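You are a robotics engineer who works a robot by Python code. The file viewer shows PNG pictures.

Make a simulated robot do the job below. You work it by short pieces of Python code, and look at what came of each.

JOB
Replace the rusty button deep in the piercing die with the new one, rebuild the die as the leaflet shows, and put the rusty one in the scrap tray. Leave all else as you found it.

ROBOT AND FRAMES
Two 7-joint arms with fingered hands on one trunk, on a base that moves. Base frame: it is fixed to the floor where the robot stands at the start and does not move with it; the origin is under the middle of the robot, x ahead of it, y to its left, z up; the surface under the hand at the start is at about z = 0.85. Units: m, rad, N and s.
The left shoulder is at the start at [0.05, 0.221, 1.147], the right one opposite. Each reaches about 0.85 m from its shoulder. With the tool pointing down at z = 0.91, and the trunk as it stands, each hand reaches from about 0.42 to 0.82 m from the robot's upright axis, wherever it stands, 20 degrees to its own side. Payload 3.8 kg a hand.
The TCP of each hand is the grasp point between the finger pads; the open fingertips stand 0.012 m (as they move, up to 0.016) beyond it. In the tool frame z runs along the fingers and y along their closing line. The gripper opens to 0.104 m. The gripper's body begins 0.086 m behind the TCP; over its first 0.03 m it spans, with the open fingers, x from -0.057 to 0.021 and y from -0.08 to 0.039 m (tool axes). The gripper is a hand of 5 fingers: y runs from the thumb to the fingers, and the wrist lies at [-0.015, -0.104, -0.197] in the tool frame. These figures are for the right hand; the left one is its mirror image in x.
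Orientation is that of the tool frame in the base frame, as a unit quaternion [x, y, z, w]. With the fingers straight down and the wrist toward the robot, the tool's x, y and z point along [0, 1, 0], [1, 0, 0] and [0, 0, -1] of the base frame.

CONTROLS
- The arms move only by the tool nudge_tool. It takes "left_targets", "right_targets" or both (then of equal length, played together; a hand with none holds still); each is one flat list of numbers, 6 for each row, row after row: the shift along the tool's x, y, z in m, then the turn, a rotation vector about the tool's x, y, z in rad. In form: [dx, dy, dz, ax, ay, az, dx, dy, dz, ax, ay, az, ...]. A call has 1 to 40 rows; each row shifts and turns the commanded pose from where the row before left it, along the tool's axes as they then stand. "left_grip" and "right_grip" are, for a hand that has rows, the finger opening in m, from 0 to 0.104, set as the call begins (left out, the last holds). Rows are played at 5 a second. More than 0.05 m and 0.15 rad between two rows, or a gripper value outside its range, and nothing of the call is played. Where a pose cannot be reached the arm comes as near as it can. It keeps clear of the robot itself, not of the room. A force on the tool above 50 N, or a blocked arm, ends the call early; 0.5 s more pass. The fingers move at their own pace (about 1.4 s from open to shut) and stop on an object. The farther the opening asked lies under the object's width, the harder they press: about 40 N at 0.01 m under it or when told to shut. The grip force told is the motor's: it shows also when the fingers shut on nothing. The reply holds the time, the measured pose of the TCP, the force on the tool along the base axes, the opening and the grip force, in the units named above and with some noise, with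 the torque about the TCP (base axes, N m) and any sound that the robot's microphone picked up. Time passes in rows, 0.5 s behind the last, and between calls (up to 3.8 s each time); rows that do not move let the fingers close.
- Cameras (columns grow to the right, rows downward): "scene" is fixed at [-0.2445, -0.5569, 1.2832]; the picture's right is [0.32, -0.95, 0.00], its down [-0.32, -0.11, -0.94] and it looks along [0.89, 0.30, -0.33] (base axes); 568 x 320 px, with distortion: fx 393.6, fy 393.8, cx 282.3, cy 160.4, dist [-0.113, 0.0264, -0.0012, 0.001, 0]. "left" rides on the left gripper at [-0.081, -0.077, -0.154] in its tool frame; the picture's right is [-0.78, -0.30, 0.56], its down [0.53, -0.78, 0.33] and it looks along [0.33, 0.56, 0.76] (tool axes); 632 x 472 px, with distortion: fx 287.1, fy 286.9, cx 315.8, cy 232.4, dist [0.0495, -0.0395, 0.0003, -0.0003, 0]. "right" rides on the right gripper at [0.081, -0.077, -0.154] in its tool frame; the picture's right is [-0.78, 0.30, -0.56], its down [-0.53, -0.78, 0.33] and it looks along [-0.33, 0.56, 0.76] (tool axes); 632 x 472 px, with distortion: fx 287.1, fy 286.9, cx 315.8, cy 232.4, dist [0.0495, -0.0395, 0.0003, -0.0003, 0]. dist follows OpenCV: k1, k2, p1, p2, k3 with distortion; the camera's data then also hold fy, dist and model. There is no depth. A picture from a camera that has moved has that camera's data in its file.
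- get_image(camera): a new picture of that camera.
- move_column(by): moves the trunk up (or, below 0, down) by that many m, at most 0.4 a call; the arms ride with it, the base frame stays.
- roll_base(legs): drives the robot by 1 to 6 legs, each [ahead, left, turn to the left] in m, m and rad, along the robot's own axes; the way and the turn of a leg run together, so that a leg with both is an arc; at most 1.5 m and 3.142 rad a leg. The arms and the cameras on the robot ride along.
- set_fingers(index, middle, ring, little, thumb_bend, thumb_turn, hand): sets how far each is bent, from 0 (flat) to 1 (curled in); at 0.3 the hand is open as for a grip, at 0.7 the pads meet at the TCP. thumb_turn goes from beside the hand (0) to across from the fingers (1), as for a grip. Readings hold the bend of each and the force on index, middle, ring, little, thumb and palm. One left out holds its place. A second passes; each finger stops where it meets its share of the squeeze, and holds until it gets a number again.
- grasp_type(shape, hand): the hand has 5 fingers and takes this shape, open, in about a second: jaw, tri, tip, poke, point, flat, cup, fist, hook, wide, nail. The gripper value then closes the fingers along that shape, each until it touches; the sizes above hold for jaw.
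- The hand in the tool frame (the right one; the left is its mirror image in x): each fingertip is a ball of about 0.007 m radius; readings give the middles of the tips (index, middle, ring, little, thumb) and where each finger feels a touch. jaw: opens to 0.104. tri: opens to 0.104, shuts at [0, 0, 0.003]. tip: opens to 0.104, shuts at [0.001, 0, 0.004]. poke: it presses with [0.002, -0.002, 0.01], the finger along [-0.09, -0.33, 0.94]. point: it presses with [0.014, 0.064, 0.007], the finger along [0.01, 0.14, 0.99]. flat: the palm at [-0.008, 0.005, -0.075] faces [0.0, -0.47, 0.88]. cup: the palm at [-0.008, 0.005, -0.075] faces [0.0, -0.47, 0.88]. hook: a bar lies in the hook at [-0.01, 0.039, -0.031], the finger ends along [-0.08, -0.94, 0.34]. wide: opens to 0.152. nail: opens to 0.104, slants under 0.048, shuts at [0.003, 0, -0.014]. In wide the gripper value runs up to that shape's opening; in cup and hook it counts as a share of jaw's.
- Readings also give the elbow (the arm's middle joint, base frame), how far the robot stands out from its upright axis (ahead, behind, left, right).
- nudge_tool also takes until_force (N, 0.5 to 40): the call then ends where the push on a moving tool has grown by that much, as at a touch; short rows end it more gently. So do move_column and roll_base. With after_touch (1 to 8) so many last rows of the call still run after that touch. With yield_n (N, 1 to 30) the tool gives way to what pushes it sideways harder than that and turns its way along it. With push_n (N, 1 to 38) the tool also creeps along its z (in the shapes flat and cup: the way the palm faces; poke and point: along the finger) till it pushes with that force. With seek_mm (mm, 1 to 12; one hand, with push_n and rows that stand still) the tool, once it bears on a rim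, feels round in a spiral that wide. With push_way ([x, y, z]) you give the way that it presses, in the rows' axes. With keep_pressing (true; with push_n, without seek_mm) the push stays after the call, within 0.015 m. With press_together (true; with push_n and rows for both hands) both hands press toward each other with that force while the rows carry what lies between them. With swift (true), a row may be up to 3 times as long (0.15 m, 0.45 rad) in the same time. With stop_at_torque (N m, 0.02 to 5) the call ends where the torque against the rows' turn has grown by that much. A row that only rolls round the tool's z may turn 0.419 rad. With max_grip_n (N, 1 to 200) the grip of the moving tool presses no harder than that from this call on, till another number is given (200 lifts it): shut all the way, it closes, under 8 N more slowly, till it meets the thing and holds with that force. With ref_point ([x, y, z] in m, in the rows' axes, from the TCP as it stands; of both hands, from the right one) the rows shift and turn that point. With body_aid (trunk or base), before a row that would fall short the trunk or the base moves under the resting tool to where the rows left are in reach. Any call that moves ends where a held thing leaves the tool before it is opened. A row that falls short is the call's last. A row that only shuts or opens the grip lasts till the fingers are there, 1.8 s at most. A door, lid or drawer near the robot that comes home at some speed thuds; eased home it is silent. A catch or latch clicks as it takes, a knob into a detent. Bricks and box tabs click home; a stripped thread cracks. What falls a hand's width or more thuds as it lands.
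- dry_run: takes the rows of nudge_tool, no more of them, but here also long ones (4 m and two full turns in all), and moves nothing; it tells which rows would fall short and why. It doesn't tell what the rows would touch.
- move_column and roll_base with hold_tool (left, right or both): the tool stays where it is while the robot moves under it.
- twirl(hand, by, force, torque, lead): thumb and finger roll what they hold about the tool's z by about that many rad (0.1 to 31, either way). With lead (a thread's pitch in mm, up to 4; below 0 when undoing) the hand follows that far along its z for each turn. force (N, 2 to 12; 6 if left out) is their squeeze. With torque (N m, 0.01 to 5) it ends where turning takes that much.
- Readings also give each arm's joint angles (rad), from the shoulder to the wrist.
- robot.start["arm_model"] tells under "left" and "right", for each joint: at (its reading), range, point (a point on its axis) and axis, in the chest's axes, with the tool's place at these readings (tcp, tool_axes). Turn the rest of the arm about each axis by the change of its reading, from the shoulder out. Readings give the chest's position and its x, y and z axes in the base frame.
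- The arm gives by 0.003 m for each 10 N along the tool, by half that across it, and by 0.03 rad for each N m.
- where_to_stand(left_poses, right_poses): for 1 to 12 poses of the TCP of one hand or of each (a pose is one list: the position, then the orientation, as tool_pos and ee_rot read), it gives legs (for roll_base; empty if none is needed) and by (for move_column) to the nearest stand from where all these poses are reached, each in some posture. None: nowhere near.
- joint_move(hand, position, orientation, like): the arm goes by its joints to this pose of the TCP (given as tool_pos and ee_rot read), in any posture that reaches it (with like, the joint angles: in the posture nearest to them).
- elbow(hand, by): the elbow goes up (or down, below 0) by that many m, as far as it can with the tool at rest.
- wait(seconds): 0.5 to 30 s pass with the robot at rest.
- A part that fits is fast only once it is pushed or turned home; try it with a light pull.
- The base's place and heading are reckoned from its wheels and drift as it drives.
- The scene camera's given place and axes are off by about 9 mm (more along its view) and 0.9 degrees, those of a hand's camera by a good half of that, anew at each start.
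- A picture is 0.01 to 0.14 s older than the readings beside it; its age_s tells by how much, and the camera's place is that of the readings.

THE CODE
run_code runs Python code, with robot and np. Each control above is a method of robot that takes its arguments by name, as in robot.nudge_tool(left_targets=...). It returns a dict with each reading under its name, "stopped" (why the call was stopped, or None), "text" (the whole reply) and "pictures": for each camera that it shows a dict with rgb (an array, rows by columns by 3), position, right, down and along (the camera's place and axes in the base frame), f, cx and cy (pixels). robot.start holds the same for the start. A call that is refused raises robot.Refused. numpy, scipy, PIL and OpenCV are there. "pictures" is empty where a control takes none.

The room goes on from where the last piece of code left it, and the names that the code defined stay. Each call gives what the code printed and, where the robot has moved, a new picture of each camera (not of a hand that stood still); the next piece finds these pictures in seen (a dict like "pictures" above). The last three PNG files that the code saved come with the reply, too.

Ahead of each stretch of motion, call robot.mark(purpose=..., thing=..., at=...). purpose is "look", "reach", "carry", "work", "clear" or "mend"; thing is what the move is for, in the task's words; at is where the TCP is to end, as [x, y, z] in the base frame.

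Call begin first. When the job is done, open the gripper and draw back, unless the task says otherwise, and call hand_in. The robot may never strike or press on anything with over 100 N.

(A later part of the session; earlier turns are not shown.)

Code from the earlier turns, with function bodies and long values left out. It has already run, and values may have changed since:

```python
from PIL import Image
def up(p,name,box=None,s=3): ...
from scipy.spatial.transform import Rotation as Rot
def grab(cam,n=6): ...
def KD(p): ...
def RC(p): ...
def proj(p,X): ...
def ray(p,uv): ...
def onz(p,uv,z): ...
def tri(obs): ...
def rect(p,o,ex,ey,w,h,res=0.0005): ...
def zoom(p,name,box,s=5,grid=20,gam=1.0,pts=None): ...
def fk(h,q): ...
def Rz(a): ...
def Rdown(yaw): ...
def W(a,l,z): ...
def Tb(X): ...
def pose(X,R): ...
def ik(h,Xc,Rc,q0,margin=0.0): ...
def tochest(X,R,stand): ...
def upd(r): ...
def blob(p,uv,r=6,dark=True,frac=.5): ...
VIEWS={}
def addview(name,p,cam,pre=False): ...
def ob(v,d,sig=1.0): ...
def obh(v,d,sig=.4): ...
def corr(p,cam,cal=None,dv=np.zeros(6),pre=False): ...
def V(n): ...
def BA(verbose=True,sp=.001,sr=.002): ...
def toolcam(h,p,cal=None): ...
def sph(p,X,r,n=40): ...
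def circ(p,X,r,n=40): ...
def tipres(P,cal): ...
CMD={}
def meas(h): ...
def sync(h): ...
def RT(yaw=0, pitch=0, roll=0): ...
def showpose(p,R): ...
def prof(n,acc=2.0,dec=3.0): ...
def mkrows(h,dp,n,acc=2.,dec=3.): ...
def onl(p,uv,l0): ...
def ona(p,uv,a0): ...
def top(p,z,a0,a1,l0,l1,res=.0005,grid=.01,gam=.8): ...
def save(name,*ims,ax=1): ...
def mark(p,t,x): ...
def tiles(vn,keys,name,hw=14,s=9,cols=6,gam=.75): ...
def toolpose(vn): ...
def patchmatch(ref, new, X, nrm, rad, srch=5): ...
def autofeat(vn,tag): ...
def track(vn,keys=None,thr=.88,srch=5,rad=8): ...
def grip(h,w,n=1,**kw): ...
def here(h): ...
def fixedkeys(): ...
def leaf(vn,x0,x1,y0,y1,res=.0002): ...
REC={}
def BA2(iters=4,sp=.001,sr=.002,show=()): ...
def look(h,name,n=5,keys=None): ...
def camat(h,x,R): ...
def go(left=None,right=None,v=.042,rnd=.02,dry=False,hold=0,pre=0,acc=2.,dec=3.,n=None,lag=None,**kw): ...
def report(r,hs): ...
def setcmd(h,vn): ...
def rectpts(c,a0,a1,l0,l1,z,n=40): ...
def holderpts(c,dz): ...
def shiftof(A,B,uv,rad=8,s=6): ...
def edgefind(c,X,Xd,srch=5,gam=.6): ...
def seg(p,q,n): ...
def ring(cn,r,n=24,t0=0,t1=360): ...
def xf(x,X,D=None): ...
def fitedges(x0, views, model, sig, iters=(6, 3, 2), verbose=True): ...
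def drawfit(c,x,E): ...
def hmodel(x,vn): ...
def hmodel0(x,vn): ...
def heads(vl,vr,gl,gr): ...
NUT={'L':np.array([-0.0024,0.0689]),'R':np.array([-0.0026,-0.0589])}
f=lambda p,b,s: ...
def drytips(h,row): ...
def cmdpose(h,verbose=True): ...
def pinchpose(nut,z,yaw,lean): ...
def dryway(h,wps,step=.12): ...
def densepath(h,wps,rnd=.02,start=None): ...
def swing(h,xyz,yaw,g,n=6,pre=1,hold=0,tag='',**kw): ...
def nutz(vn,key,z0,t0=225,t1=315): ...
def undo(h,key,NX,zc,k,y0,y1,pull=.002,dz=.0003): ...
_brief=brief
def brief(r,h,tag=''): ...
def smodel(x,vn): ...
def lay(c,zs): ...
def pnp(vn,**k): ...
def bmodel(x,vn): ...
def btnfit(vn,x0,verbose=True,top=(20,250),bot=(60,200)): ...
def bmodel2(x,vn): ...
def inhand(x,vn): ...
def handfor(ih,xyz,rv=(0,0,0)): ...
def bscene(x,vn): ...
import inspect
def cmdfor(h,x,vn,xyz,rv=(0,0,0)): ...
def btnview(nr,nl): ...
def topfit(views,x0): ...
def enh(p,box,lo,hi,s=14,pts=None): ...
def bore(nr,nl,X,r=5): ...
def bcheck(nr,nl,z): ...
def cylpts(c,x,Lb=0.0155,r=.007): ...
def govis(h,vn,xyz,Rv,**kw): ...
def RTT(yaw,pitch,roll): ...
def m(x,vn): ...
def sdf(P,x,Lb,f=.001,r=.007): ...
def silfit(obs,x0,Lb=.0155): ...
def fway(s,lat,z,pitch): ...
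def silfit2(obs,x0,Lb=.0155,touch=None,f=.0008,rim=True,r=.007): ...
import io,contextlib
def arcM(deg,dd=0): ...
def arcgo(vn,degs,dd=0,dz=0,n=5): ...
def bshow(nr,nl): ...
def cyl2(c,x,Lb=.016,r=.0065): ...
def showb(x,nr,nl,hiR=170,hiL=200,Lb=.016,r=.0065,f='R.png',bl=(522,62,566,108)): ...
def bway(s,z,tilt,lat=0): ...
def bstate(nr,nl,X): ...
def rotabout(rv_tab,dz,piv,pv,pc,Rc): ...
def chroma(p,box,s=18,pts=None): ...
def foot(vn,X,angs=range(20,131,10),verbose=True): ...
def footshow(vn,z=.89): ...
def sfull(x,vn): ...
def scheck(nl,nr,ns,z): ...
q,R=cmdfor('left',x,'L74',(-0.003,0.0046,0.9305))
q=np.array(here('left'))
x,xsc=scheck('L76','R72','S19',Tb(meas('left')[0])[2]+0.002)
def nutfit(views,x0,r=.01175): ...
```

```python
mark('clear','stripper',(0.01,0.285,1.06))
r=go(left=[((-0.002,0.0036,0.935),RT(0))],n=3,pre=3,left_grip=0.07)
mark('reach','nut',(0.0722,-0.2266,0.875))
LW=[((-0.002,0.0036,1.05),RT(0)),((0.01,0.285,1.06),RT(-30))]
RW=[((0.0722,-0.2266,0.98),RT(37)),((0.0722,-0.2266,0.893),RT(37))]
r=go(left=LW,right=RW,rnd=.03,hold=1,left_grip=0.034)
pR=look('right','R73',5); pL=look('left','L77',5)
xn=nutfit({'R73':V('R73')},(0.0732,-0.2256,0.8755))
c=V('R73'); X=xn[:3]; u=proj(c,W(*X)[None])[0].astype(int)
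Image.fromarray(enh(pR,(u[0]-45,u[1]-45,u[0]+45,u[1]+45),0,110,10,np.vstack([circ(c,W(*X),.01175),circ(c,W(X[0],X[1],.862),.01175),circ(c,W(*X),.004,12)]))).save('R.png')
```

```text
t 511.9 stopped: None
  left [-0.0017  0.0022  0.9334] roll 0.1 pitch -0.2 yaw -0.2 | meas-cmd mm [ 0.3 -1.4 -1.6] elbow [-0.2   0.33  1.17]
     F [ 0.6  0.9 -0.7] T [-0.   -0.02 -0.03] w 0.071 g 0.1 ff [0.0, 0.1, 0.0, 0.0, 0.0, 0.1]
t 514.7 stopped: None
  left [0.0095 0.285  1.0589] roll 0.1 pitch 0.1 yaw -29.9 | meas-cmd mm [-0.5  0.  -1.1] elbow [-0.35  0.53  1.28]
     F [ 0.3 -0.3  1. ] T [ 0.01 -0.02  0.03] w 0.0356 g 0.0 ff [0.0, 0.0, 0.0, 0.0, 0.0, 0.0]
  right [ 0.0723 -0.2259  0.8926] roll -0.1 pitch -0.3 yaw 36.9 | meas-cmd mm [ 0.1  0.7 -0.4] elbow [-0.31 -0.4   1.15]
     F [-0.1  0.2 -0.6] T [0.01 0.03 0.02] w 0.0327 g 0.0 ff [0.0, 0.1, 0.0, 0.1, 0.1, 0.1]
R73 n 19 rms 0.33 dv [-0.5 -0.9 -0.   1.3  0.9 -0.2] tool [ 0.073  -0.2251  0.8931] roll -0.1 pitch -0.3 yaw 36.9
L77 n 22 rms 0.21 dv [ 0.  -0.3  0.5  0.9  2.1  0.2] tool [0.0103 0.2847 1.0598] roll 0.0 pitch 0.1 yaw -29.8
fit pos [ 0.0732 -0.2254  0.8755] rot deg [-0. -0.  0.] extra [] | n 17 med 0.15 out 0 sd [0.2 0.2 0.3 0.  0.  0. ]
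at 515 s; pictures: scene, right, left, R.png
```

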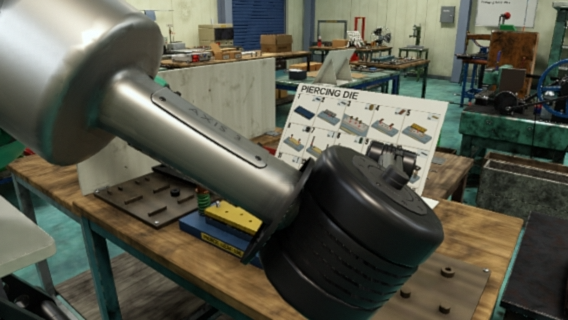

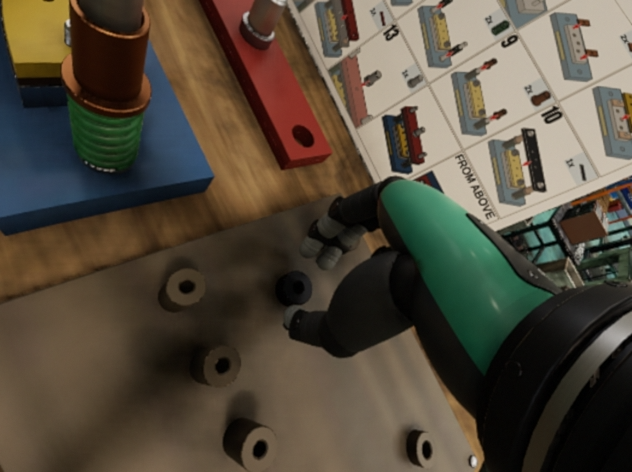

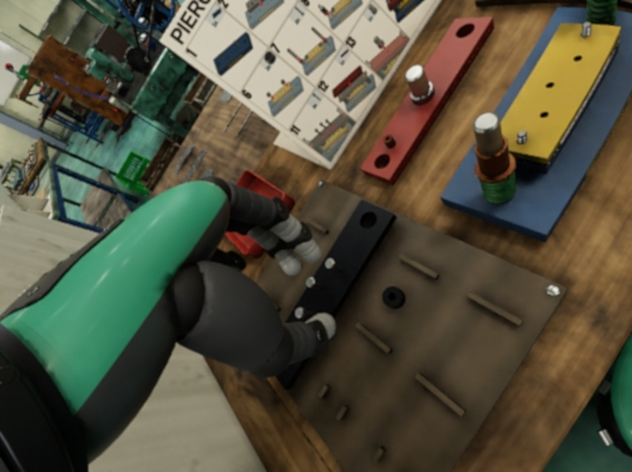

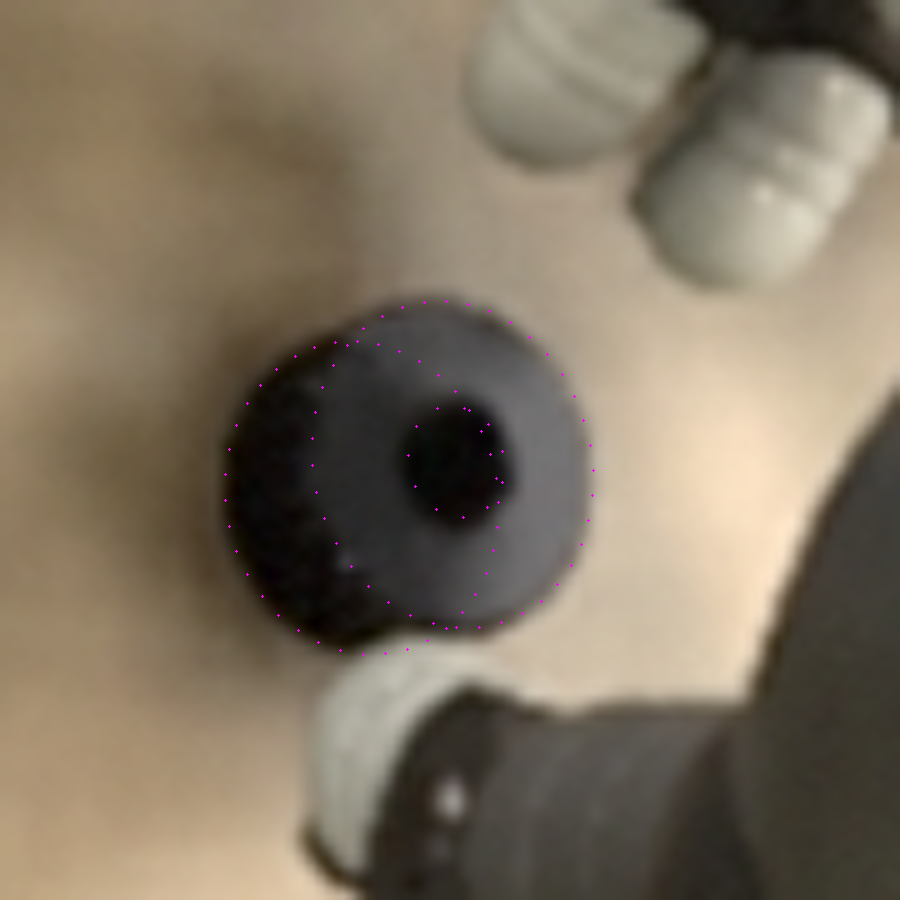

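```python
r=govis('right','R73',(0.0727,-0.2258,0.8763),RT(37),n=3,hold=0)
r=grip('right',0.0,1,max_grip_n=10)
pR=look('right','R74',4)
xn=nutfit({'R74':V('R74')},(0.0732,-0.2254,0.8755)); ihn=inhand(xn,'R74'); print(ihn[0])
q=np.array(here('right'))
mark('carry','nut',(-0.0036,0.0683,0.925))
RW=[((q[0],q[1],0.93),RT(37)),((0.06,-0.19,1.04),RT(37)),((-0.0036,0.055,1.04),RT(37)),((-0.0036,0.0683,0.975),RT(37)),((-0.0036,0.0683,0.937),RT(37))]
go(right=RW,rnd=.03,acc=3,dec=4,hold=1,dry=True)
```

```text
t 515.6 stopped: None
  right [ 0.0724 -0.227   0.8762] roll -0.1 pitch 0.3 yaw 37.0 | meas-cmd mm [0.5 0.2 0. ] elbow [-0.31 -0.39  1.14]
     F [0.2 0.3 0.1] T [-0.01 -0.01  0.  ] w 0.0327 g 0.1 ff [0.0, 0.0, 0.1, 0.1, 0.0, 0.0]
t 517.1 stopped: None
   right_mean force : [ 0.06 -0.03 -0.09]
   right_touch : [[0.0056, 0.0103, 0.0038], [-0.0051, 0.0105, 0.0044], None, None, [0.0013, -0.0117, 0.003]]
  right [ 0.0724 -0.2273  0.8759] roll -0.1 pitch 0.3 yaw 37.0 | meas-cmd mm [ 0.5  0.  -0.3] elbow [-0.31 -0.39  1.14]
     F [ 0.2 -0.3 -0.6] T [-0.01 -0.    0.02] w 0.0162 g 10.3 ff [4.5, 4.2, 0.0, 0.0, 9.2, 0.1]
     tips [[0.0089, 0.0129, 0.0033], [-0.0089, 0.0135, 0.0045], [-0.0251, -0.007, -0.06], [-0.0364, -0.0072, -0.0666], [-0.0003, -0.0168, 0.0027]]
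R74 n 19 rms 0.32 dv [-0.5  0.1  0.8 -0.4  0.9  0.1] tool [ 0.0728 -0.2263  0.8762] roll -0.1 pitch 0.2 yaw 36.8
fit pos [ 0.072  -0.2263  0.8755] rot deg [ 0. -0.  0.] extra [] | n 15 med 0.15 out 0 sd [0.3 0.1 0.3 0.  0.  0. ]
[ 0.0004 -0.0006  0.0007]
{'right': 17} every row is in reach
right fingertips at the last pose, as now bent (base frame): [[0.436, -0.157, 0.933], [0.441, -0.174, 0.933], [0.428, -0.196, 0.997], [0.431, -0.206, 1.003], [0.41, -0.175, 0.934]]
at 517 s; pictures: scene, right
```

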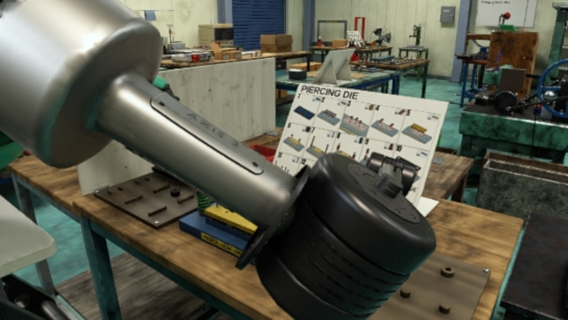

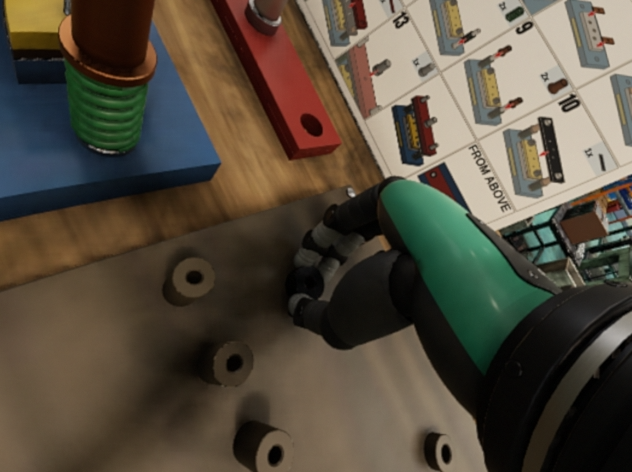

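```python
r=go(right=RW,rnd=.03,acc=3,dec=4,hold=1)
def nshow(nr,nl,X,own='R'):
    pR=look('right',nr,8); pL=look('left',nl,8)
    xn=fitedges(np.r_[X,0,0,0],{nr:V(nr),nl:V(nl)},lambda x,v:[ring((0,0,0),.0116,24),ring((0,0,0),.0045,16)],[.003,.003,.003,.06,.06,1e-6],iters=(3,2,1.5))
    o=[]
    for vn in(nr,nl):
        c=V(vn); u=proj(c,W(*X)[None])[0].astype(int); u=np.maximum(u,32)
        a=enh(VIEWS[vn]['p'],(u[0]-32,u[1]-32,u[0]+32,u[1]+32),0,120,10,drawfit(c,xn,[ring((0,0,0),.0116,30),ring((0,0,0),.0045,12),ring((0,0,-.0135),.0116,30)]))
        o.append(a)
    Image.fromarray(np.hstack(o)).save('R.png'); return xn
pv=Tb(meas('right')[0]); xn=nshow('R75','L78',(-0.003,0.0688,pv[2]-0.0005))
```

```text
t 520.9 stopped: None
   right_touch : [[0.0054, 0.0099, 0.0036], [-0.007, 0.0098, 0.0038], None, None, [-0.0001, -0.0121, 0.0025]]
  right [-0.0037  0.0687  0.9374] roll 0.2 pitch -0.1 yaw 37.0 | meas-cmd mm [-0.1  0.4  0.4] elbow [-0.25 -0.29  1.11]
     F [-0.7  0.5 -0.3] T [ 0.01 -0.01  0.02] w 0.0163 g 9.4 ff [4.8, 4.8, 0.0, 0.0, 8.5, 0.0]
R75 n 15 rms 0.28 dv [ 0.5  0.4  0.9 -1.1 -0.2  0.5] tool [-0.0032  0.0693  0.9368] roll 0.2 pitch -0.2 yaw 36.8
L78 n 20 rms 0.19 dv [-0.1  0.1 -0.6  1.1  1.1  0.1] tool [0.0101 0.2844 1.0602] roll 0.1 pitch 0.2 yaw -29.7
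fit pos [-0.0031  0.0689  0.9359] rot deg [0.34 1.96 0.  ] extra [] | n 50 med 0.17 out 0 sd [ 0.2  0.2  0.3 17.9 17.5  0. ]
at 521 s; pictures: scene, right, R.png
```

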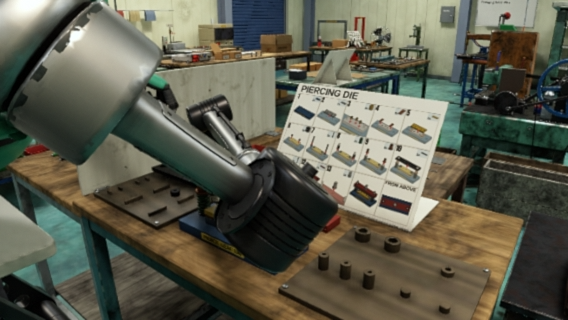

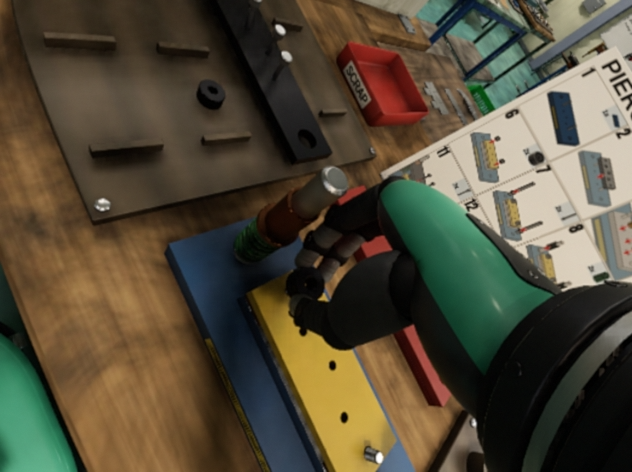

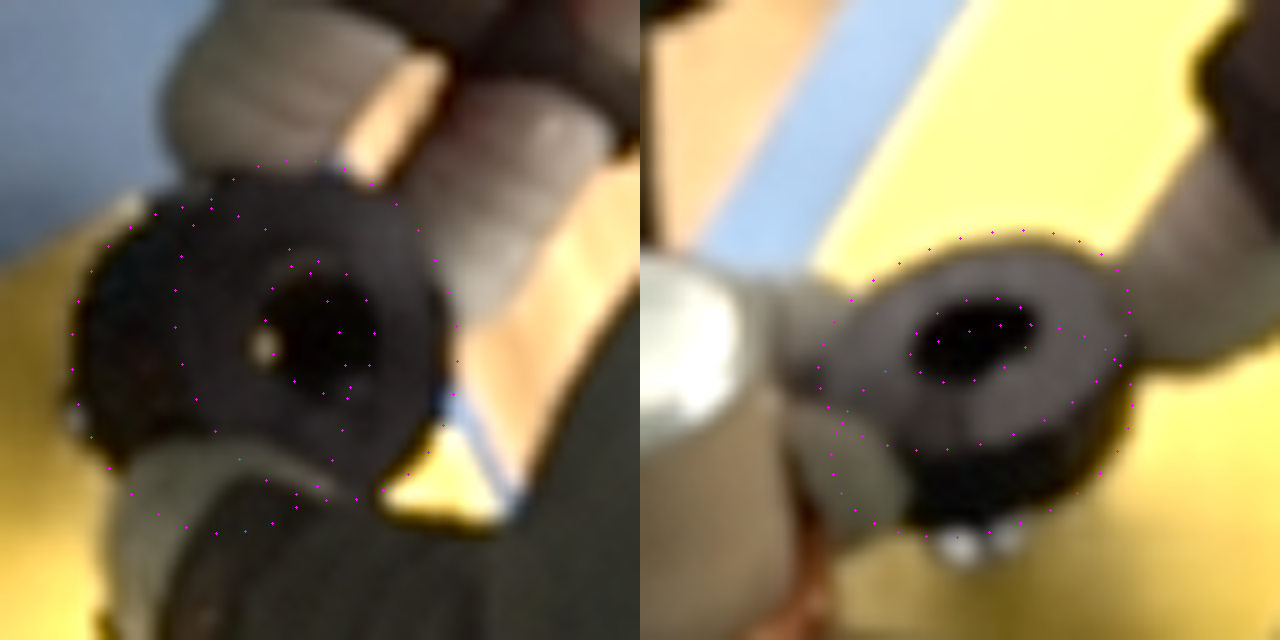

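```python
q=np.array(here('right'))
r=go(right=[(tuple(q+[0.0004,0,-0.003]),RT(37,1)),(tuple(q+[0.0004,0,-0.015]),RT(37,1))],v=.003,rnd=.001,hold=1,until_force=2.5)
pv=Tb(meas('right')[0]); xn=nshow('R76','L79',(-0.003,0.0688,pv[2]-0.001))
```

```text
t 523.1 stopped: stopped in row 8 (right hand): the force on the tool changed by as much as was asked; the commanded pose now lies on the row's line, as far along as the tool got
   right_touch : [[0.004, 0.0096, 0.004], [-0.0047, 0.0097, 0.0043], None, None, [-0.0002, -0.0121, 0.0038]]
  right [-0.0025  0.0679  0.9251] roll 0.1 pitch 0.6 yaw 36.7 | meas-cmd mm [ 0.7 -0.4  3.1] elbow [-0.25 -0.29  1.11]
     F [0.1 0.  1.3] T [0.01 0.   0.04] w 0.0161 g 10.2 ff [6.7, 7.6, 0.0, 0.0, 9.4, 0.0]
R76 n 15 rms 0.29 dv [ 0.1  0.7  1.3 -0.8  0.1  1.5] tool [-0.0024  0.069   0.9253] roll 0.2 pitch 0.7 yaw 36.8
L79 n 20 rms 0.17 dv [-0.2 -0.1 -0.5  0.8  1.1  0.2] tool [0.0099 0.2842 1.0603] roll 0.1 pitch 0.2 yaw -29.7
fit pos [-0.0029  0.0688  0.925 ] rot deg [ 1.16 -0.08  0.  ] extra [] | n 49 med 0.22 out 0 sd [ 0.2  0.2  0.3 19.2 19.   0. ]
at 523 s; pictures: scene, right, R.png
```

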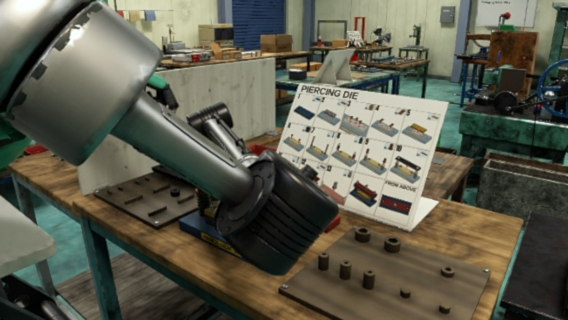

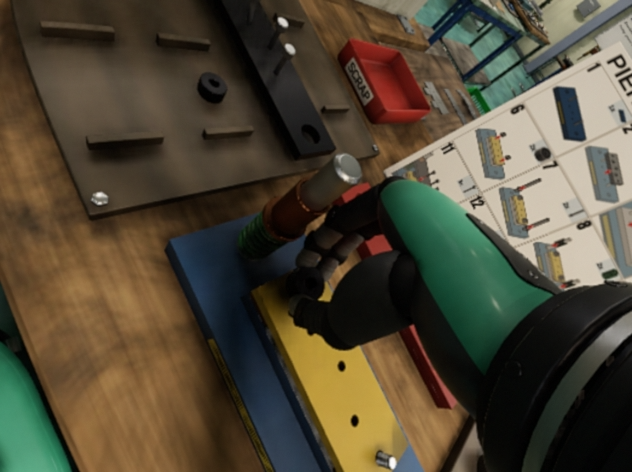

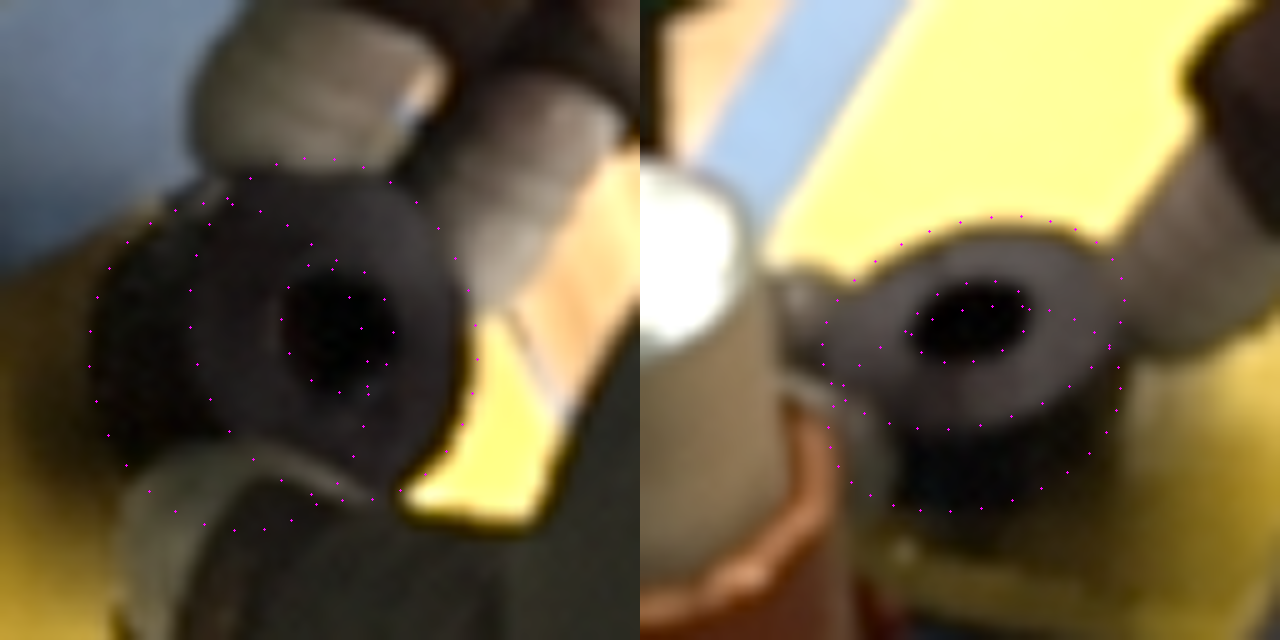

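```python
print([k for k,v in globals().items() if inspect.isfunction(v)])
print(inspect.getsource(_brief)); print(NUT)
CMD['right']=cmdpose('right'); q=np.array(here('right')); print(q)
mark('work','nut',(q[0],q[1],0.920))
r=swing('right',(q[0],q[1],q[2]-0.0008),-39,None,n=7,pre=0,tag='t0')
pL=look('left','L80',6); print(nutz('L80','L',0.925) if 'L' in NUT else NUT)
```

```text
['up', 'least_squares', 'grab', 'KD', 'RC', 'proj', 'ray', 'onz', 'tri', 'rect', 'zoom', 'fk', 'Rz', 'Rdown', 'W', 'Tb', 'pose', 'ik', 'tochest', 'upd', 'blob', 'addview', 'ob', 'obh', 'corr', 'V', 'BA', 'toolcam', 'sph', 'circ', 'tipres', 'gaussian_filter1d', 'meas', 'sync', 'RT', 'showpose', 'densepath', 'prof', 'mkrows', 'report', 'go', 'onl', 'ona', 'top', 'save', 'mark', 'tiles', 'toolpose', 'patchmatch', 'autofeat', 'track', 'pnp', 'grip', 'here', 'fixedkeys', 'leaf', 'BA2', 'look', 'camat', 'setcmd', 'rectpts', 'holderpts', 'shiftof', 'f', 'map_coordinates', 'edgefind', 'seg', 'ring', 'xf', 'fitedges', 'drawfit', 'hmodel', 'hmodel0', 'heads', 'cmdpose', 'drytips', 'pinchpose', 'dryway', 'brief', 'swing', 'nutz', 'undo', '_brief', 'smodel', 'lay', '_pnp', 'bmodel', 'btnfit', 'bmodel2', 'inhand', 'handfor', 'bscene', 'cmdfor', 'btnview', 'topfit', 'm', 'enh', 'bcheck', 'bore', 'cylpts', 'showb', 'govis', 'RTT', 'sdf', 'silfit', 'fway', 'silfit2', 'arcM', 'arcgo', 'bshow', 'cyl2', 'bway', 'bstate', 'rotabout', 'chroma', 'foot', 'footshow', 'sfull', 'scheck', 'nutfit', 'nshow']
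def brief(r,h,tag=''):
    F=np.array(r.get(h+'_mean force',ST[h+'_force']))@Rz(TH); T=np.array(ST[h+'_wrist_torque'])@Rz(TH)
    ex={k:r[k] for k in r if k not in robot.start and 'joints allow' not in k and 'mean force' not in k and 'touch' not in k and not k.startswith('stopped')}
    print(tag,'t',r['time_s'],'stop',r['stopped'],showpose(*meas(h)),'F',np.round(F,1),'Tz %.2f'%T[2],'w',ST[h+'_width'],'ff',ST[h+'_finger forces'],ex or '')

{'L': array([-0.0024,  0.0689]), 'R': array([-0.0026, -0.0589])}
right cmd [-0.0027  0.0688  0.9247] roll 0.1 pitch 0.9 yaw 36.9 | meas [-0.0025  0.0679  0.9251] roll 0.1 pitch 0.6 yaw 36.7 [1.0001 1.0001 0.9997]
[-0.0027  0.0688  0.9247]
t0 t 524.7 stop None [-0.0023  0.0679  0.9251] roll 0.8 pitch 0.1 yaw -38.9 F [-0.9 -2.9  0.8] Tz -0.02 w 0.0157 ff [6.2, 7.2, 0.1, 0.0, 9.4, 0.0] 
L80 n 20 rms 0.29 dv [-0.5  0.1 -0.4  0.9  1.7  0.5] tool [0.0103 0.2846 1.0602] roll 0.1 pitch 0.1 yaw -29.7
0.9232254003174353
at 525 s; pictures: scene, right
```

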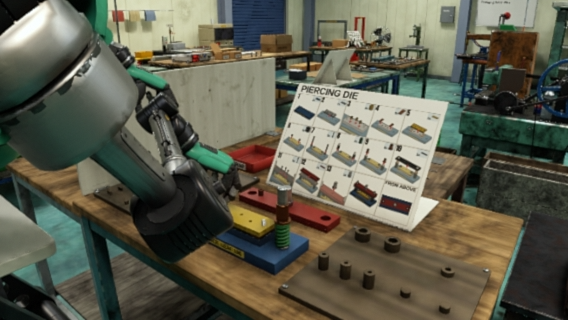

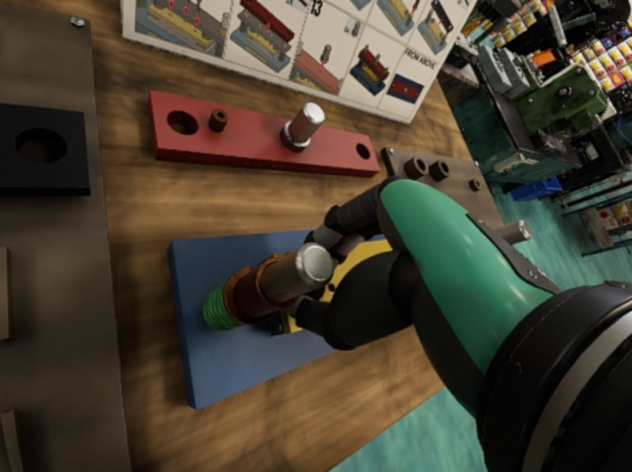

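```python
CMD['right']=cmdpose('right')
for vn in('L79','L80'): print(nutz(vn,'L',0.924))
c=V('L80'); u=proj(c,W(-0.0028,0.0688,0.9245)[None])[0].astype(int)
ims=[enh(VIEWS[vn]['p'],(u[0]-28,u[1]-28,u[0]+28,u[1]+28),0,120,11,np.vstack([circ(V(vn),W(-0.0028,0.0688,0.9245),.0116),circ(V(vn),W(-0.0028,0.0688,0.911),.0116)])) for vn in('L79','L80')]
Image.fromarray(np.hstack(ims)).save('L.png')
```

```text
right cmd [-0.0028  0.0689  0.9242] roll 0.9 pitch 0.1 yaw -39.0 | meas [-0.0023  0.0679  0.9251] roll 0.8 pitch 0.1 yaw -38.9 [0.9997 0.9999 0.9999]
0.9244203131550319
0.9236796853148533
at 525 s; pictures: scene, L.png
```

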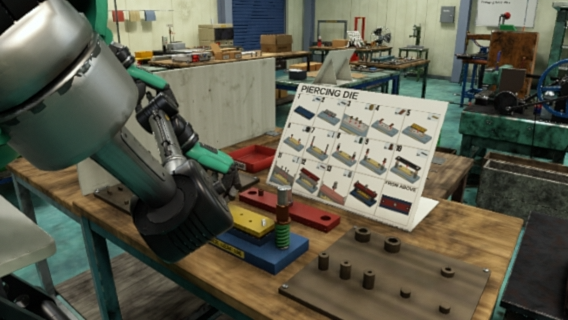

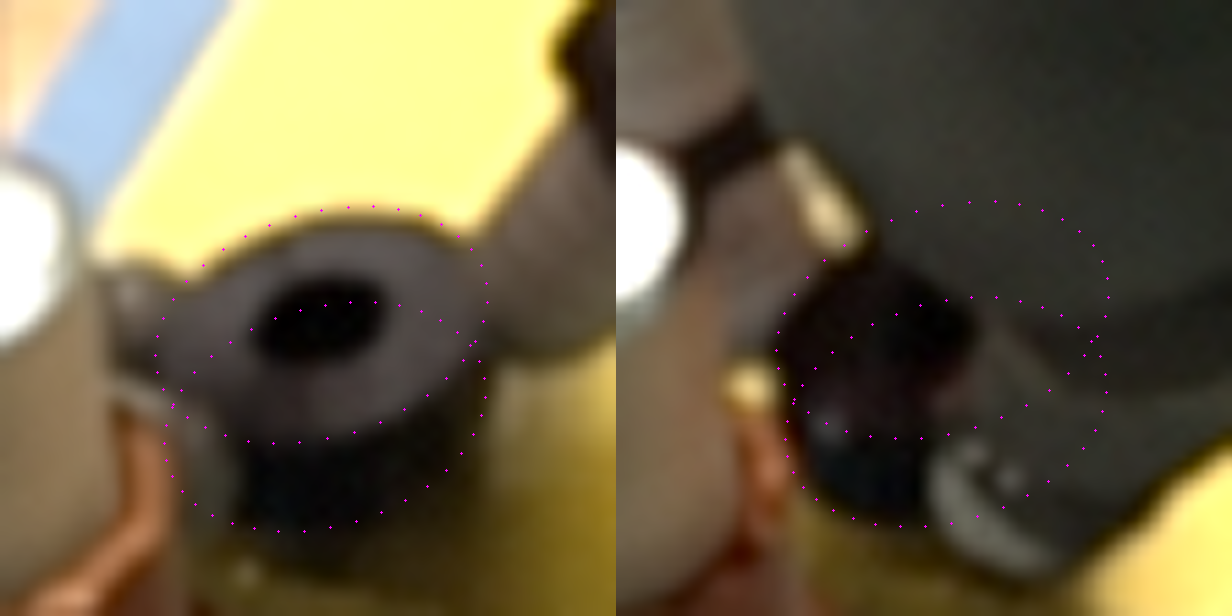

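```python
def swing2(h,xyz,yaw,g,n=5,pre=1,hold=0,tag='',**kw):
    # tilt is taken out in the first row, the rest are pure rolls
    p0,R0=CMD[h]; Rt=RT(yaw); z0=R0[:,2]; z1=Rt[:,2]; tv=np.cross(z0,z1); first=np.zeros((pre,6))
    if pre:
        first[0,3:]=R0.T@tv; CMD[h]=(p0,Rot.from_rotvec(tv).as_matrix()@R0)
    dp=densepath(h,[(xyz,Rt)],0); rows,end=mkrows(h,dp,n,1.5,2.); rows[:,3:5]=0
    a={h+'_targets':[float(x) for x in np.vstack([first,rows,np.zeros((hold,6))]).ravel()]}
    if g is not None: a[h+'_grip']=g
    r=upd(robot.nudge_tool(**a,**kw)); CMD[h]=end
    if r['stopped']: CMD[h]=cmdpose(h,False)
    brief(r,h,tag); return r
NT={'L':1,'R':0}; KK=[100]
def nutnow(h,key,z):
    w='left' if h=='right' else 'right'; KK[0]+=1; vn=w[0].upper()+str(KK[0])
    with contextlib.redirect_stdout(io.StringIO()): look(w,vn,4)
    zz=nutz(vn,key,z) if w=='left' else nutz(vn,key,z,45,135)
    VIEWS['last_'+w]=VIEWS.pop(vn); VIEWS['last_'+w]['obs']={}; return zz
def doup(h,key,NX,zc,k,y0,y1,press=.0012,dz=.00026,tq=None,zn=0.924):
    for i in range(k):
        r=swing2(h,(*NX,zc),y0,0.032,tag=None)
        if r['stopped']: return zc,'stopped'
        zn=nutnow(h,key,zn); NT[key]+=1
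        kw={'stop_at_torque':tq} if tq else {}
        r=swing2(h,(*NX,zc-press),y1,0.0,tag='turn%d nut %.4f'%(NT[key],zn),max_grip_n=14,**kw); zc-=dz
        if r['stopped']: return zc,'stopped'
    return zc,'on'
NXL=(-0.0032,0.0686)
zc,st=doup('right','L',NXL,0.9245,4,37,-39); print(zc,st)
```

```text
turn2 nut 0.9242 t 528.6 stop None [-0.0034  0.0668  0.9243] roll 0.3 pitch 0.2 yaw -38.9 F [-0.8 -3.   0.8] Tz 0.01 w 0.016 ff [6.3, 9.4, 0.0, 0.0, 13.1, 0.0] 
turn3 nut 0.9241 t 533.3 stop None [-0.0033  0.0677  0.9233] roll 0.2 pitch 0.3 yaw -38.7 F [-0.8  0.4  0.8] Tz 0.02 w 0.0171 ff [7.1, 7.4, 0.0, 0.0, 12.2, 0.0] 
turn4 nut 0.9238 t 538.4 stop None [-0.0034  0.0673  0.9235] roll -0.0 pitch 0.1 yaw -39.0 F [-2.  -3.4  1.8] Tz 0.00 w 0.0157 ff [6.9, 7.7, 0.1, 0.0, 14.0, 0.0] 
turn5 nut 0.9237 t 543.2 stop None [-0.0025  0.0681  0.9226] roll 0.3 pitch -0.2 yaw -38.7 F [ 0.8 -0.7  1.1] Tz 0.03 w 0.0166 ff [7.3, 8.4, 0.1, 0.0, 12.2, 0.1] 
0.9234599999999998 on
at 543 s; pictures: scene
```

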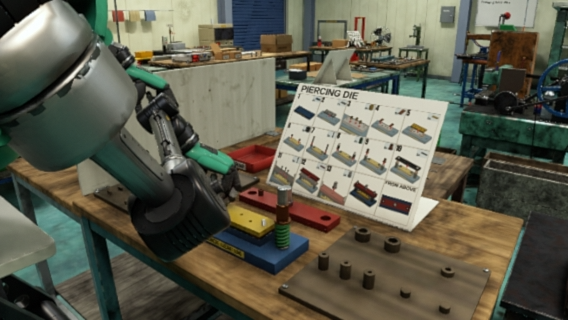

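```python
zc,st=doup('right','L',(-0.0032,0.0683),zc+0.0003,11,37,-39,press=.0008,tq=0.12,zn=0.923); print(zc,st)
```

```text
turn6 nut 0.9235 t 548.0 stop None [-0.0042  0.0677  0.9235] roll -0.2 pitch -0.2 yaw -38.9 F [-0.6 -2.4 -0.1] Tz 0.01 w 0.0173 ff [6.0, 6.1, 0.1, 0.0, 11.8, 0.0] 
turn7 nut 0.9231 t 553.0 stop None [-0.0035  0.067   0.923 ] roll 0.1 pitch 0.0 yaw -39.0 F [ 0.6  0.4 -0.4] Tz 0.01 w 0.0154 ff [6.2, 7.1, 0.0, 0.0, 11.2, 0.0] 
turn8 nut 0.9227 t 557.4 stop None [-0.0039  0.0684  0.9224] roll 0.3 pitch -0.0 yaw -39.0 F [-1.4 -0.   0.4] Tz 0.04 w 0.0136 ff [8.0, 7.2, 0.0, 0.0, 13.4, 0.0] 
turn9 nut 0.9225 t 562.4 stop None [-0.0029  0.0685  0.923 ] roll -0.0 pitch 0.1 yaw -39.0 F [-1.   0.4  1.5] Tz 0.00 w 0.014 ff [7.6, 6.5, 0.1, 0.0, 13.7, 0.1] 
turn10 nut 0.9224 t 566.9 stop None [-0.0036  0.0683  0.9218] roll -0.0 pitch 0.1 yaw -38.7 F [-0.6 -0.5  0.6] Tz 0.01 w 0.0147 ff [6.2, 4.3, 0.1, 0.0, 10.2, 0.0] 
turn11 nut 0.9222 t 571.7 stop None [-0.0042  0.0671  0.9221] roll 0.4 pitch -0.0 yaw -39.2 F [ 0.3 -2.8  0.9] Tz 0.04 w 0.015 ff [8.1, 6.9, 0.0, 0.0, 12.6, 0.0] 
turn12 nut 0.9222 t 576.7 stop None [-0.0028  0.0682  0.9212] roll 0.3 pitch -0.2 yaw -39.0 F [0.1 1.1 2. ] Tz 0.04 w 0.0158 ff [8.0, 5.6, 0.0, 0.1, 11.3, 0.0] 
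turn13 nut 0.9219 t 581.4 stop None [-0.0041  0.0678  0.9214] roll 0.0 pitch -0.0 yaw -39.1 F [-1.2 -1.   0.1] Tz 0.04 w 0.0174 ff [6.2, 5.9, 0.1, 0.1, 11.6, 0.1] 
turn14 nut 0.9214 t 586.2 stop None [-0.003   0.0667  0.9214] roll 0.3 pitch -0.0 yaw -39.1 F [-0.1 -0.1  0.4] Tz 0.00 w 0.0151 ff [6.6, 5.4, 0.1, 0.0, 9.0, 0.0] 
turn15 nut 0.9215 t 591.2 stop None [-0.0027  0.0672  0.922 ] roll 0.1 pitch -0.1 yaw -39.0 F [-1.  -1.9  0.8] Tz 0.04 w 0.0161 ff [6.7, 5.6, 0.0, 0.0, 12.6, 0.0] 
turn16 nut 0.9212 t 595.9 stop None [-0.0036  0.0679  0.9207] roll -0.2 pitch 0.2 yaw -39.1 F [ 0.7 -2.1  1.1] Tz -0.01 w 0.0164 ff [9.8, 8.5, 0.0, 0.0, 12.0, 0.1] 
0.9208999999999994 on
at 596 s; pictures: scene
```

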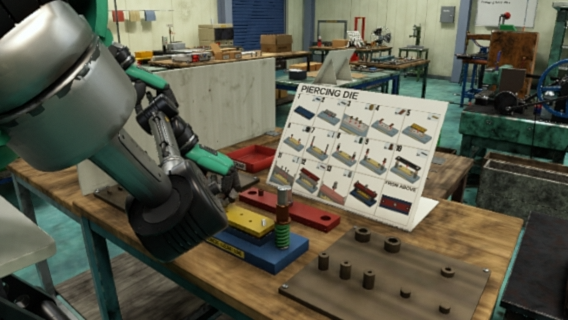

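```python
zc,st=doup('right','L',(-0.0032,0.0683),0.9210,11,37,-39,press=.0004,dz=0.00004,tq=0.12,zn=0.9205); print(zc,st)
```

```text
turn17 nut 0.9209 t 600.9 stop None [-0.0039  0.0683  0.9212] roll 0.3 pitch -0.0 yaw -39.2 F [-0.8 -1.6 -0.5] Tz 0.07 w 0.0142 ff [8.1, 6.0, 0.0, 0.0, 13.8, 0.0] 
turn18 nut 0.9207 t 606.0 stop None [-0.0039  0.0682  0.9214] roll 0.1 pitch 0.0 yaw -38.9 F [ 0.1  0.  -0.2] Tz 0.01 w 0.0145 ff [5.5, 5.4, 0.0, 0.1, 9.1, 0.1] 
turn19 nut 0.9204 t 610.7 stop None [-0.0039  0.069   0.9203] roll 0.1 pitch 0.1 yaw -38.9 F [-0.3  0.1  1. ] Tz -0.02 w 0.013 ff [8.4, 4.6, 0.0, 0.1, 11.9, 0.0] 
turn20 nut 0.9201 t 615.7 stop None [-0.0039  0.0679  0.921 ] roll -0.0 pitch 0.1 yaw -38.9 F [2.2 3.4 1.2] Tz 0.03 w 0.0145 ff [8.0, 6.2, 0.1, 0.0, 12.3, 0.1] 
turn21 nut 0.9202 t 620.5 stop stopped in row 6 (right hand): the torque grew by the amount asked; the commanded pose is now the measured one [-0.0037  0.0681  0.9215] roll 0.1 pitch 0.0 yaw -38.9 F [ 2.2  1.2 -0.7] Tz 0.18 w 0.013 ff [11.1, 6.4, 0.0, 0.0, 13.7, 0.1] 
0.9207999999999998 stopped
at 621 s; pictures: scene, right
```

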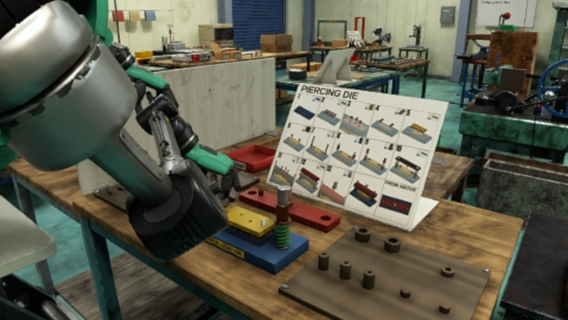

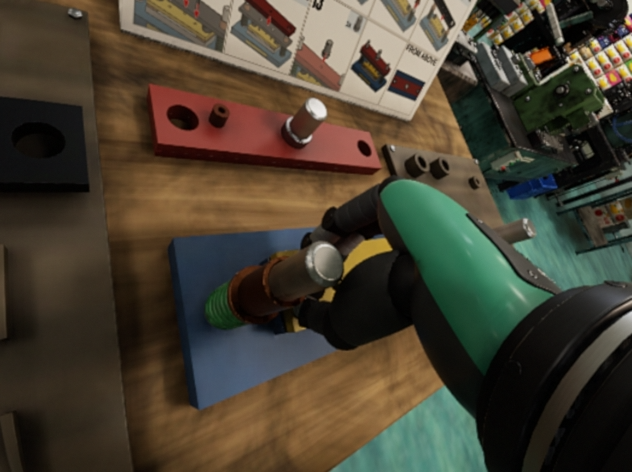

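```python
NX=(-0.0032,0.0683)
r=swing2('right',(*NX,0.921),25,0.032,tag='back')
print('nut',nutnow('right','L',0.920))
r=swing2('right',(*NX,0.921),-15,0.0,n=10,pre=2,tag='check',max_grip_n=15,stop_at_torque=0.2)
print('nut',nutnow('right','L',0.920))
```

```text
back t 622.2 stop None [-0.003   0.0667  0.922 ] roll -0.0 pitch 0.2 yaw 24.8 F [ 0.4 -1.2  0.6] Tz -0.01 w 0.0323 ff [0.1, 0.0, 0.0, 0.1, 0.0, 0.0] 
nut 0.920002366841604
check t 627.1 stop stopped in row 12 (right hand): the torque grew by the amount asked; the commanded pose is now the measured one [-0.0033  0.0664  0.9209] roll 0.0 pitch -0.0 yaw -12.8 F [-0.4 -3.1  1.4] Tz 0.17 w 0.0128 ff [11.1, 4.9, 0.0, 0.0, 16.7, 0.1] 
nut 0.9167425532688676
at 627 s; pictures: scene, right
```

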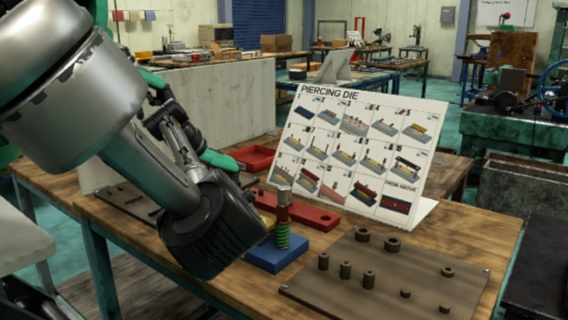

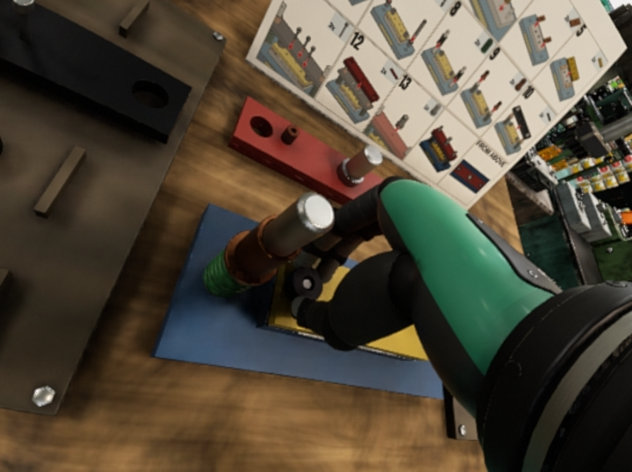

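```python
q=np.array(here('right'))
mark('clear','nut',(0.0,-0.29,1.087))
r=go(right=[((-0.0032,0.066,0.95),RT(-5))],n=3,pre=2,right_grip=0.032)
mark('reach','nut',(0.0346,0.272,0.876))
RW=[((-0.003,0.05,1.05),RT(8)),((0.0,-0.29,1.087),RT(35))]
LW=[((0.0346,0.272,0.97),RT(0)),((0.0346,0.272,0.895),RT(0))]
r=go(left=LW,right=RW,rnd=.03,hold=1,lag={'left':4})
pR=look('right','R77',6); pL=look('left','L81',6)
xn=nutfit({'L81':V('L81')},(0.0352,0.2716,0.8755))
c=V('L81'); X=xn[:3]; u=proj(c,W(*X)[None])[0].astype(int)
Image.fromarray(enh(pL,(u[0]-45,u[1]-45,u[0]+45,u[1]+45),0,110,10,np.vstack([circ(c,W(*X),.01175),circ(c,W(X[0],X[1],.862),.01175),circ(c,W(*X),.004,12)]))).save('L.png')
print('nut L by right cam',nutz('R77','L',0.92,45,135))
```

```text
t 629.3 stopped: None
  right [-0.0033  0.067   0.9511] roll 0.1 pitch 0.2 yaw -5.1 | meas-cmd mm [-0.1  1.   1.1] elbow [-0.26 -0.23  1.08]
     F [ 0.2  0.3 -0.3] T [ 0.02 -0.   -0.01] w 0.0333 g 0.0 ff [0.0, 0.0, 0.0, 0.0, 0.0, 0.0]
t 632.7 stopped: None
  left [0.0363 0.2712 0.8957] roll 0.2 pitch 0.1 yaw 0.1 | meas-cmd mm [ 1.7 -0.8  0.7] elbow [-0.3   0.49  1.2 ]
     F [-0.1 -0.   0.4] T [-0.03 -0.01  0.02] w 0.0359 g 0.0 ff [0.0, 0.0, 0.0, 0.1, 0.0, 0.0]
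  right [ 0.0018 -0.2908  1.0881] roll 0.2 pitch -0.1 yaw 34.8 | meas-cmd mm [ 1.8 -0.8  1.1] elbow [-0.38 -0.46  1.21]
     F [-0.6  0.8 -0.3] T [ 0.02 -0.02 -0.02] w 0.0333 g 0.0 ff [0.0, 0.0, 0.0, 0.1, 0.0, 0.0]
R77 n 40 rms 0.32 dv [-0.8 -1.1  0.9 -1.6  0.6  0.9] tool [ 0.0017 -0.2894  1.089 ] roll 0.0 pitch -0.2 yaw 34.7
L81 n 2 rms 0.48 dv [ 0.1 -0.3  0.6 -1.2 -0.9  0.1] tool [0.0362 0.272  0.8941] roll 0.2 pitch 0.2 yaw 0.2
fit pos [0.0353 0.2707 0.8755] rot deg [0. 0. 0.] extra [] | n 20 med 0.11 out 0 sd [0.2 0.2 0.3 0.  0.  0. ]
nut L by right cam 0.9197897242096879
at 633 s; pictures: scene, right, left, L.png
```

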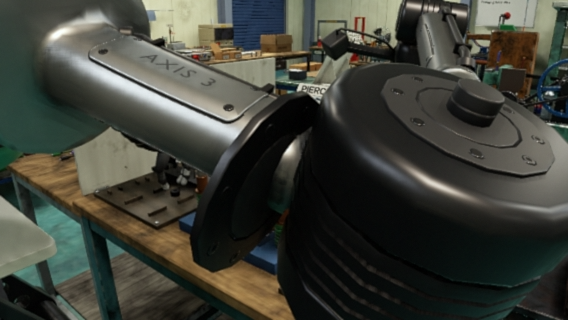

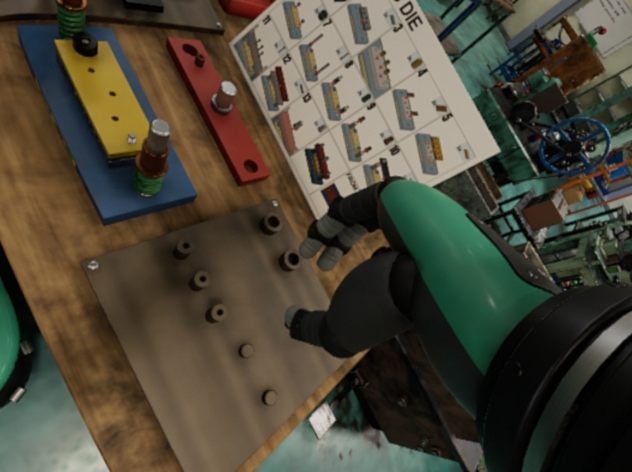

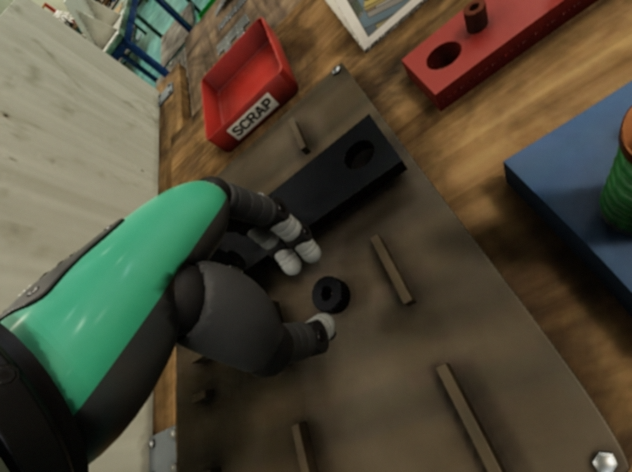

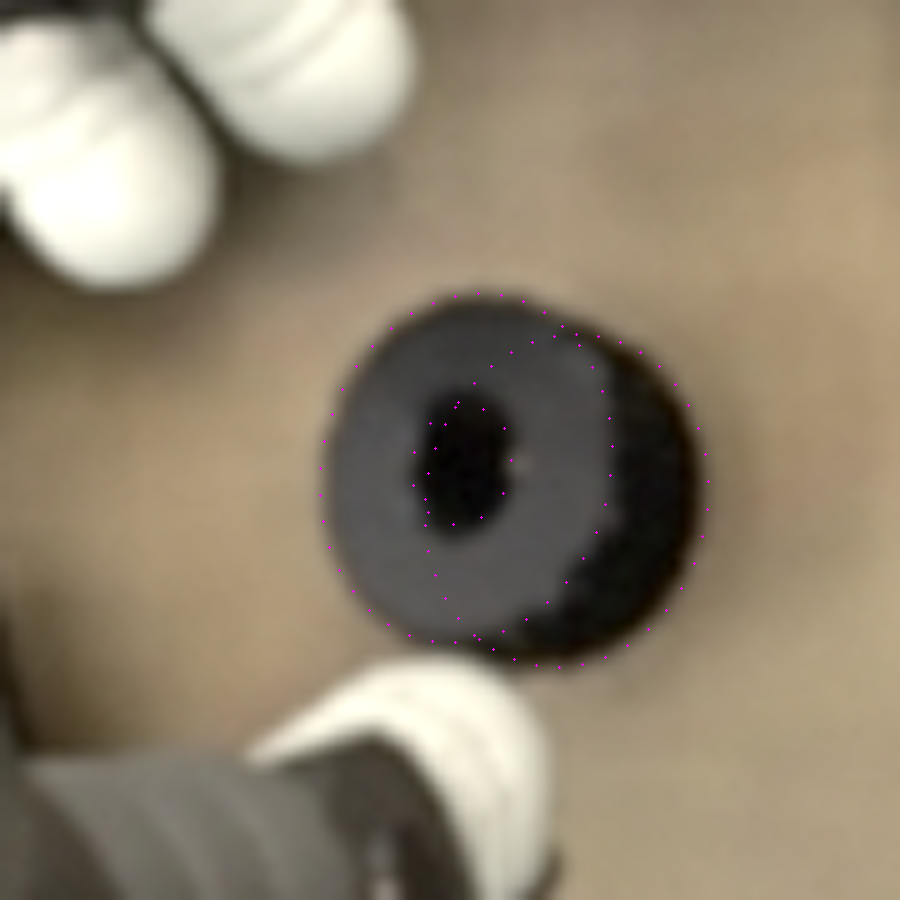

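```python
r=govis('left','L81',(0.0354,0.2709,0.8755),RT(0),n=3,hold=0)
r=grip('left',0.0,1,max_grip_n=10)
pL=look('left','L82',4)
xn=nutfit({'L82':V('L82')},(0.0353,0.2707,0.8755)); ihn=inhand(xn,'L82'); print(ihn[0])
q=np.array(here('left'))
mark('carry','nut',(-0.0037,-0.0585,0.925))
LW=[((q[0],q[1],0.94),RT(0)),((0.03,0.24,1.04),RT(5)),((-0.0037,-0.045,1.04),RT(34)),((-0.0037,-0.0585,0.975),RT(38)),((-0.0037,-0.0585,0.937),RT(38))]
go(left=LW,rnd=.03,acc=3,dec=4,hold=1,dry=True)
```

```text
t 633.6 stopped: None
  left [0.0353 0.271  0.8756] roll 0.2 pitch 0.1 yaw 0.1 | meas-cmd mm [ 1.5  0.  -0.8] elbow [-0.3   0.48  1.19]
     F [ 0.1  0.1 -0.6] T [ 0.    0.   -0.02] w 0.0359 g 0.0 ff [0.0, 0.0, 0.0, 0.0, 0.1, 0.0]
t 634.9 stopped: None
   left_mean force : [ 0.07 -0.1   0.31]
   left_touch : [[-0.0044, 0.0089, 0.0035], [0.0052, 0.0087, 0.0042], None, None, [0.0002, -0.013, 0.003]]
  left [0.0354 0.2708 0.8761] roll 0.2 pitch 0.1 yaw 0.1 | meas-cmd mm [ 1.6 -0.2 -0.3] elbow [-0.3   0.49  1.19]
     F [-0.9 -0.1  0.3] T [ 0.03 -0.02  0.03] w 0.0168 g 4.8 ff [0.9, 1.8, 0.1, 0.1, 2.7, 0.0]
     tips [[-0.0084, 0.0149, 0.0042], [0.0091, 0.0142, 0.0044], [0.025, -0.0066, -0.0551], [0.0357, -0.0078, -0.0621], [-0.0003, -0.0192, 0.003]]
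L82 n 4 rms 0.70 dv [-0.5  1.3 -0.9 -7.5 -3.8 -2.3] tool [0.0331 0.2717 0.8789] roll 0.2 pitch -0.0 yaw 0.7
fit pos [0.0365 0.2701 0.8755] rot deg [0. 0. 0.] extra [] | n 5 med 0.14 out 0 sd [0.3 0.4 0.3 0.  0.  0. ]
[-0.0017  0.0034  0.0034]
{'left': 17} every row is in reach
left fingertips at the last pose, as now bent (base frame): [[0.405, -0.295, 0.933], [0.399, -0.278, 0.933], [0.373, -0.27, 0.993], [0.368, -0.261, 0.999], [0.371, -0.298, 0.934]]
at 635 s; pictures: scene, left
```

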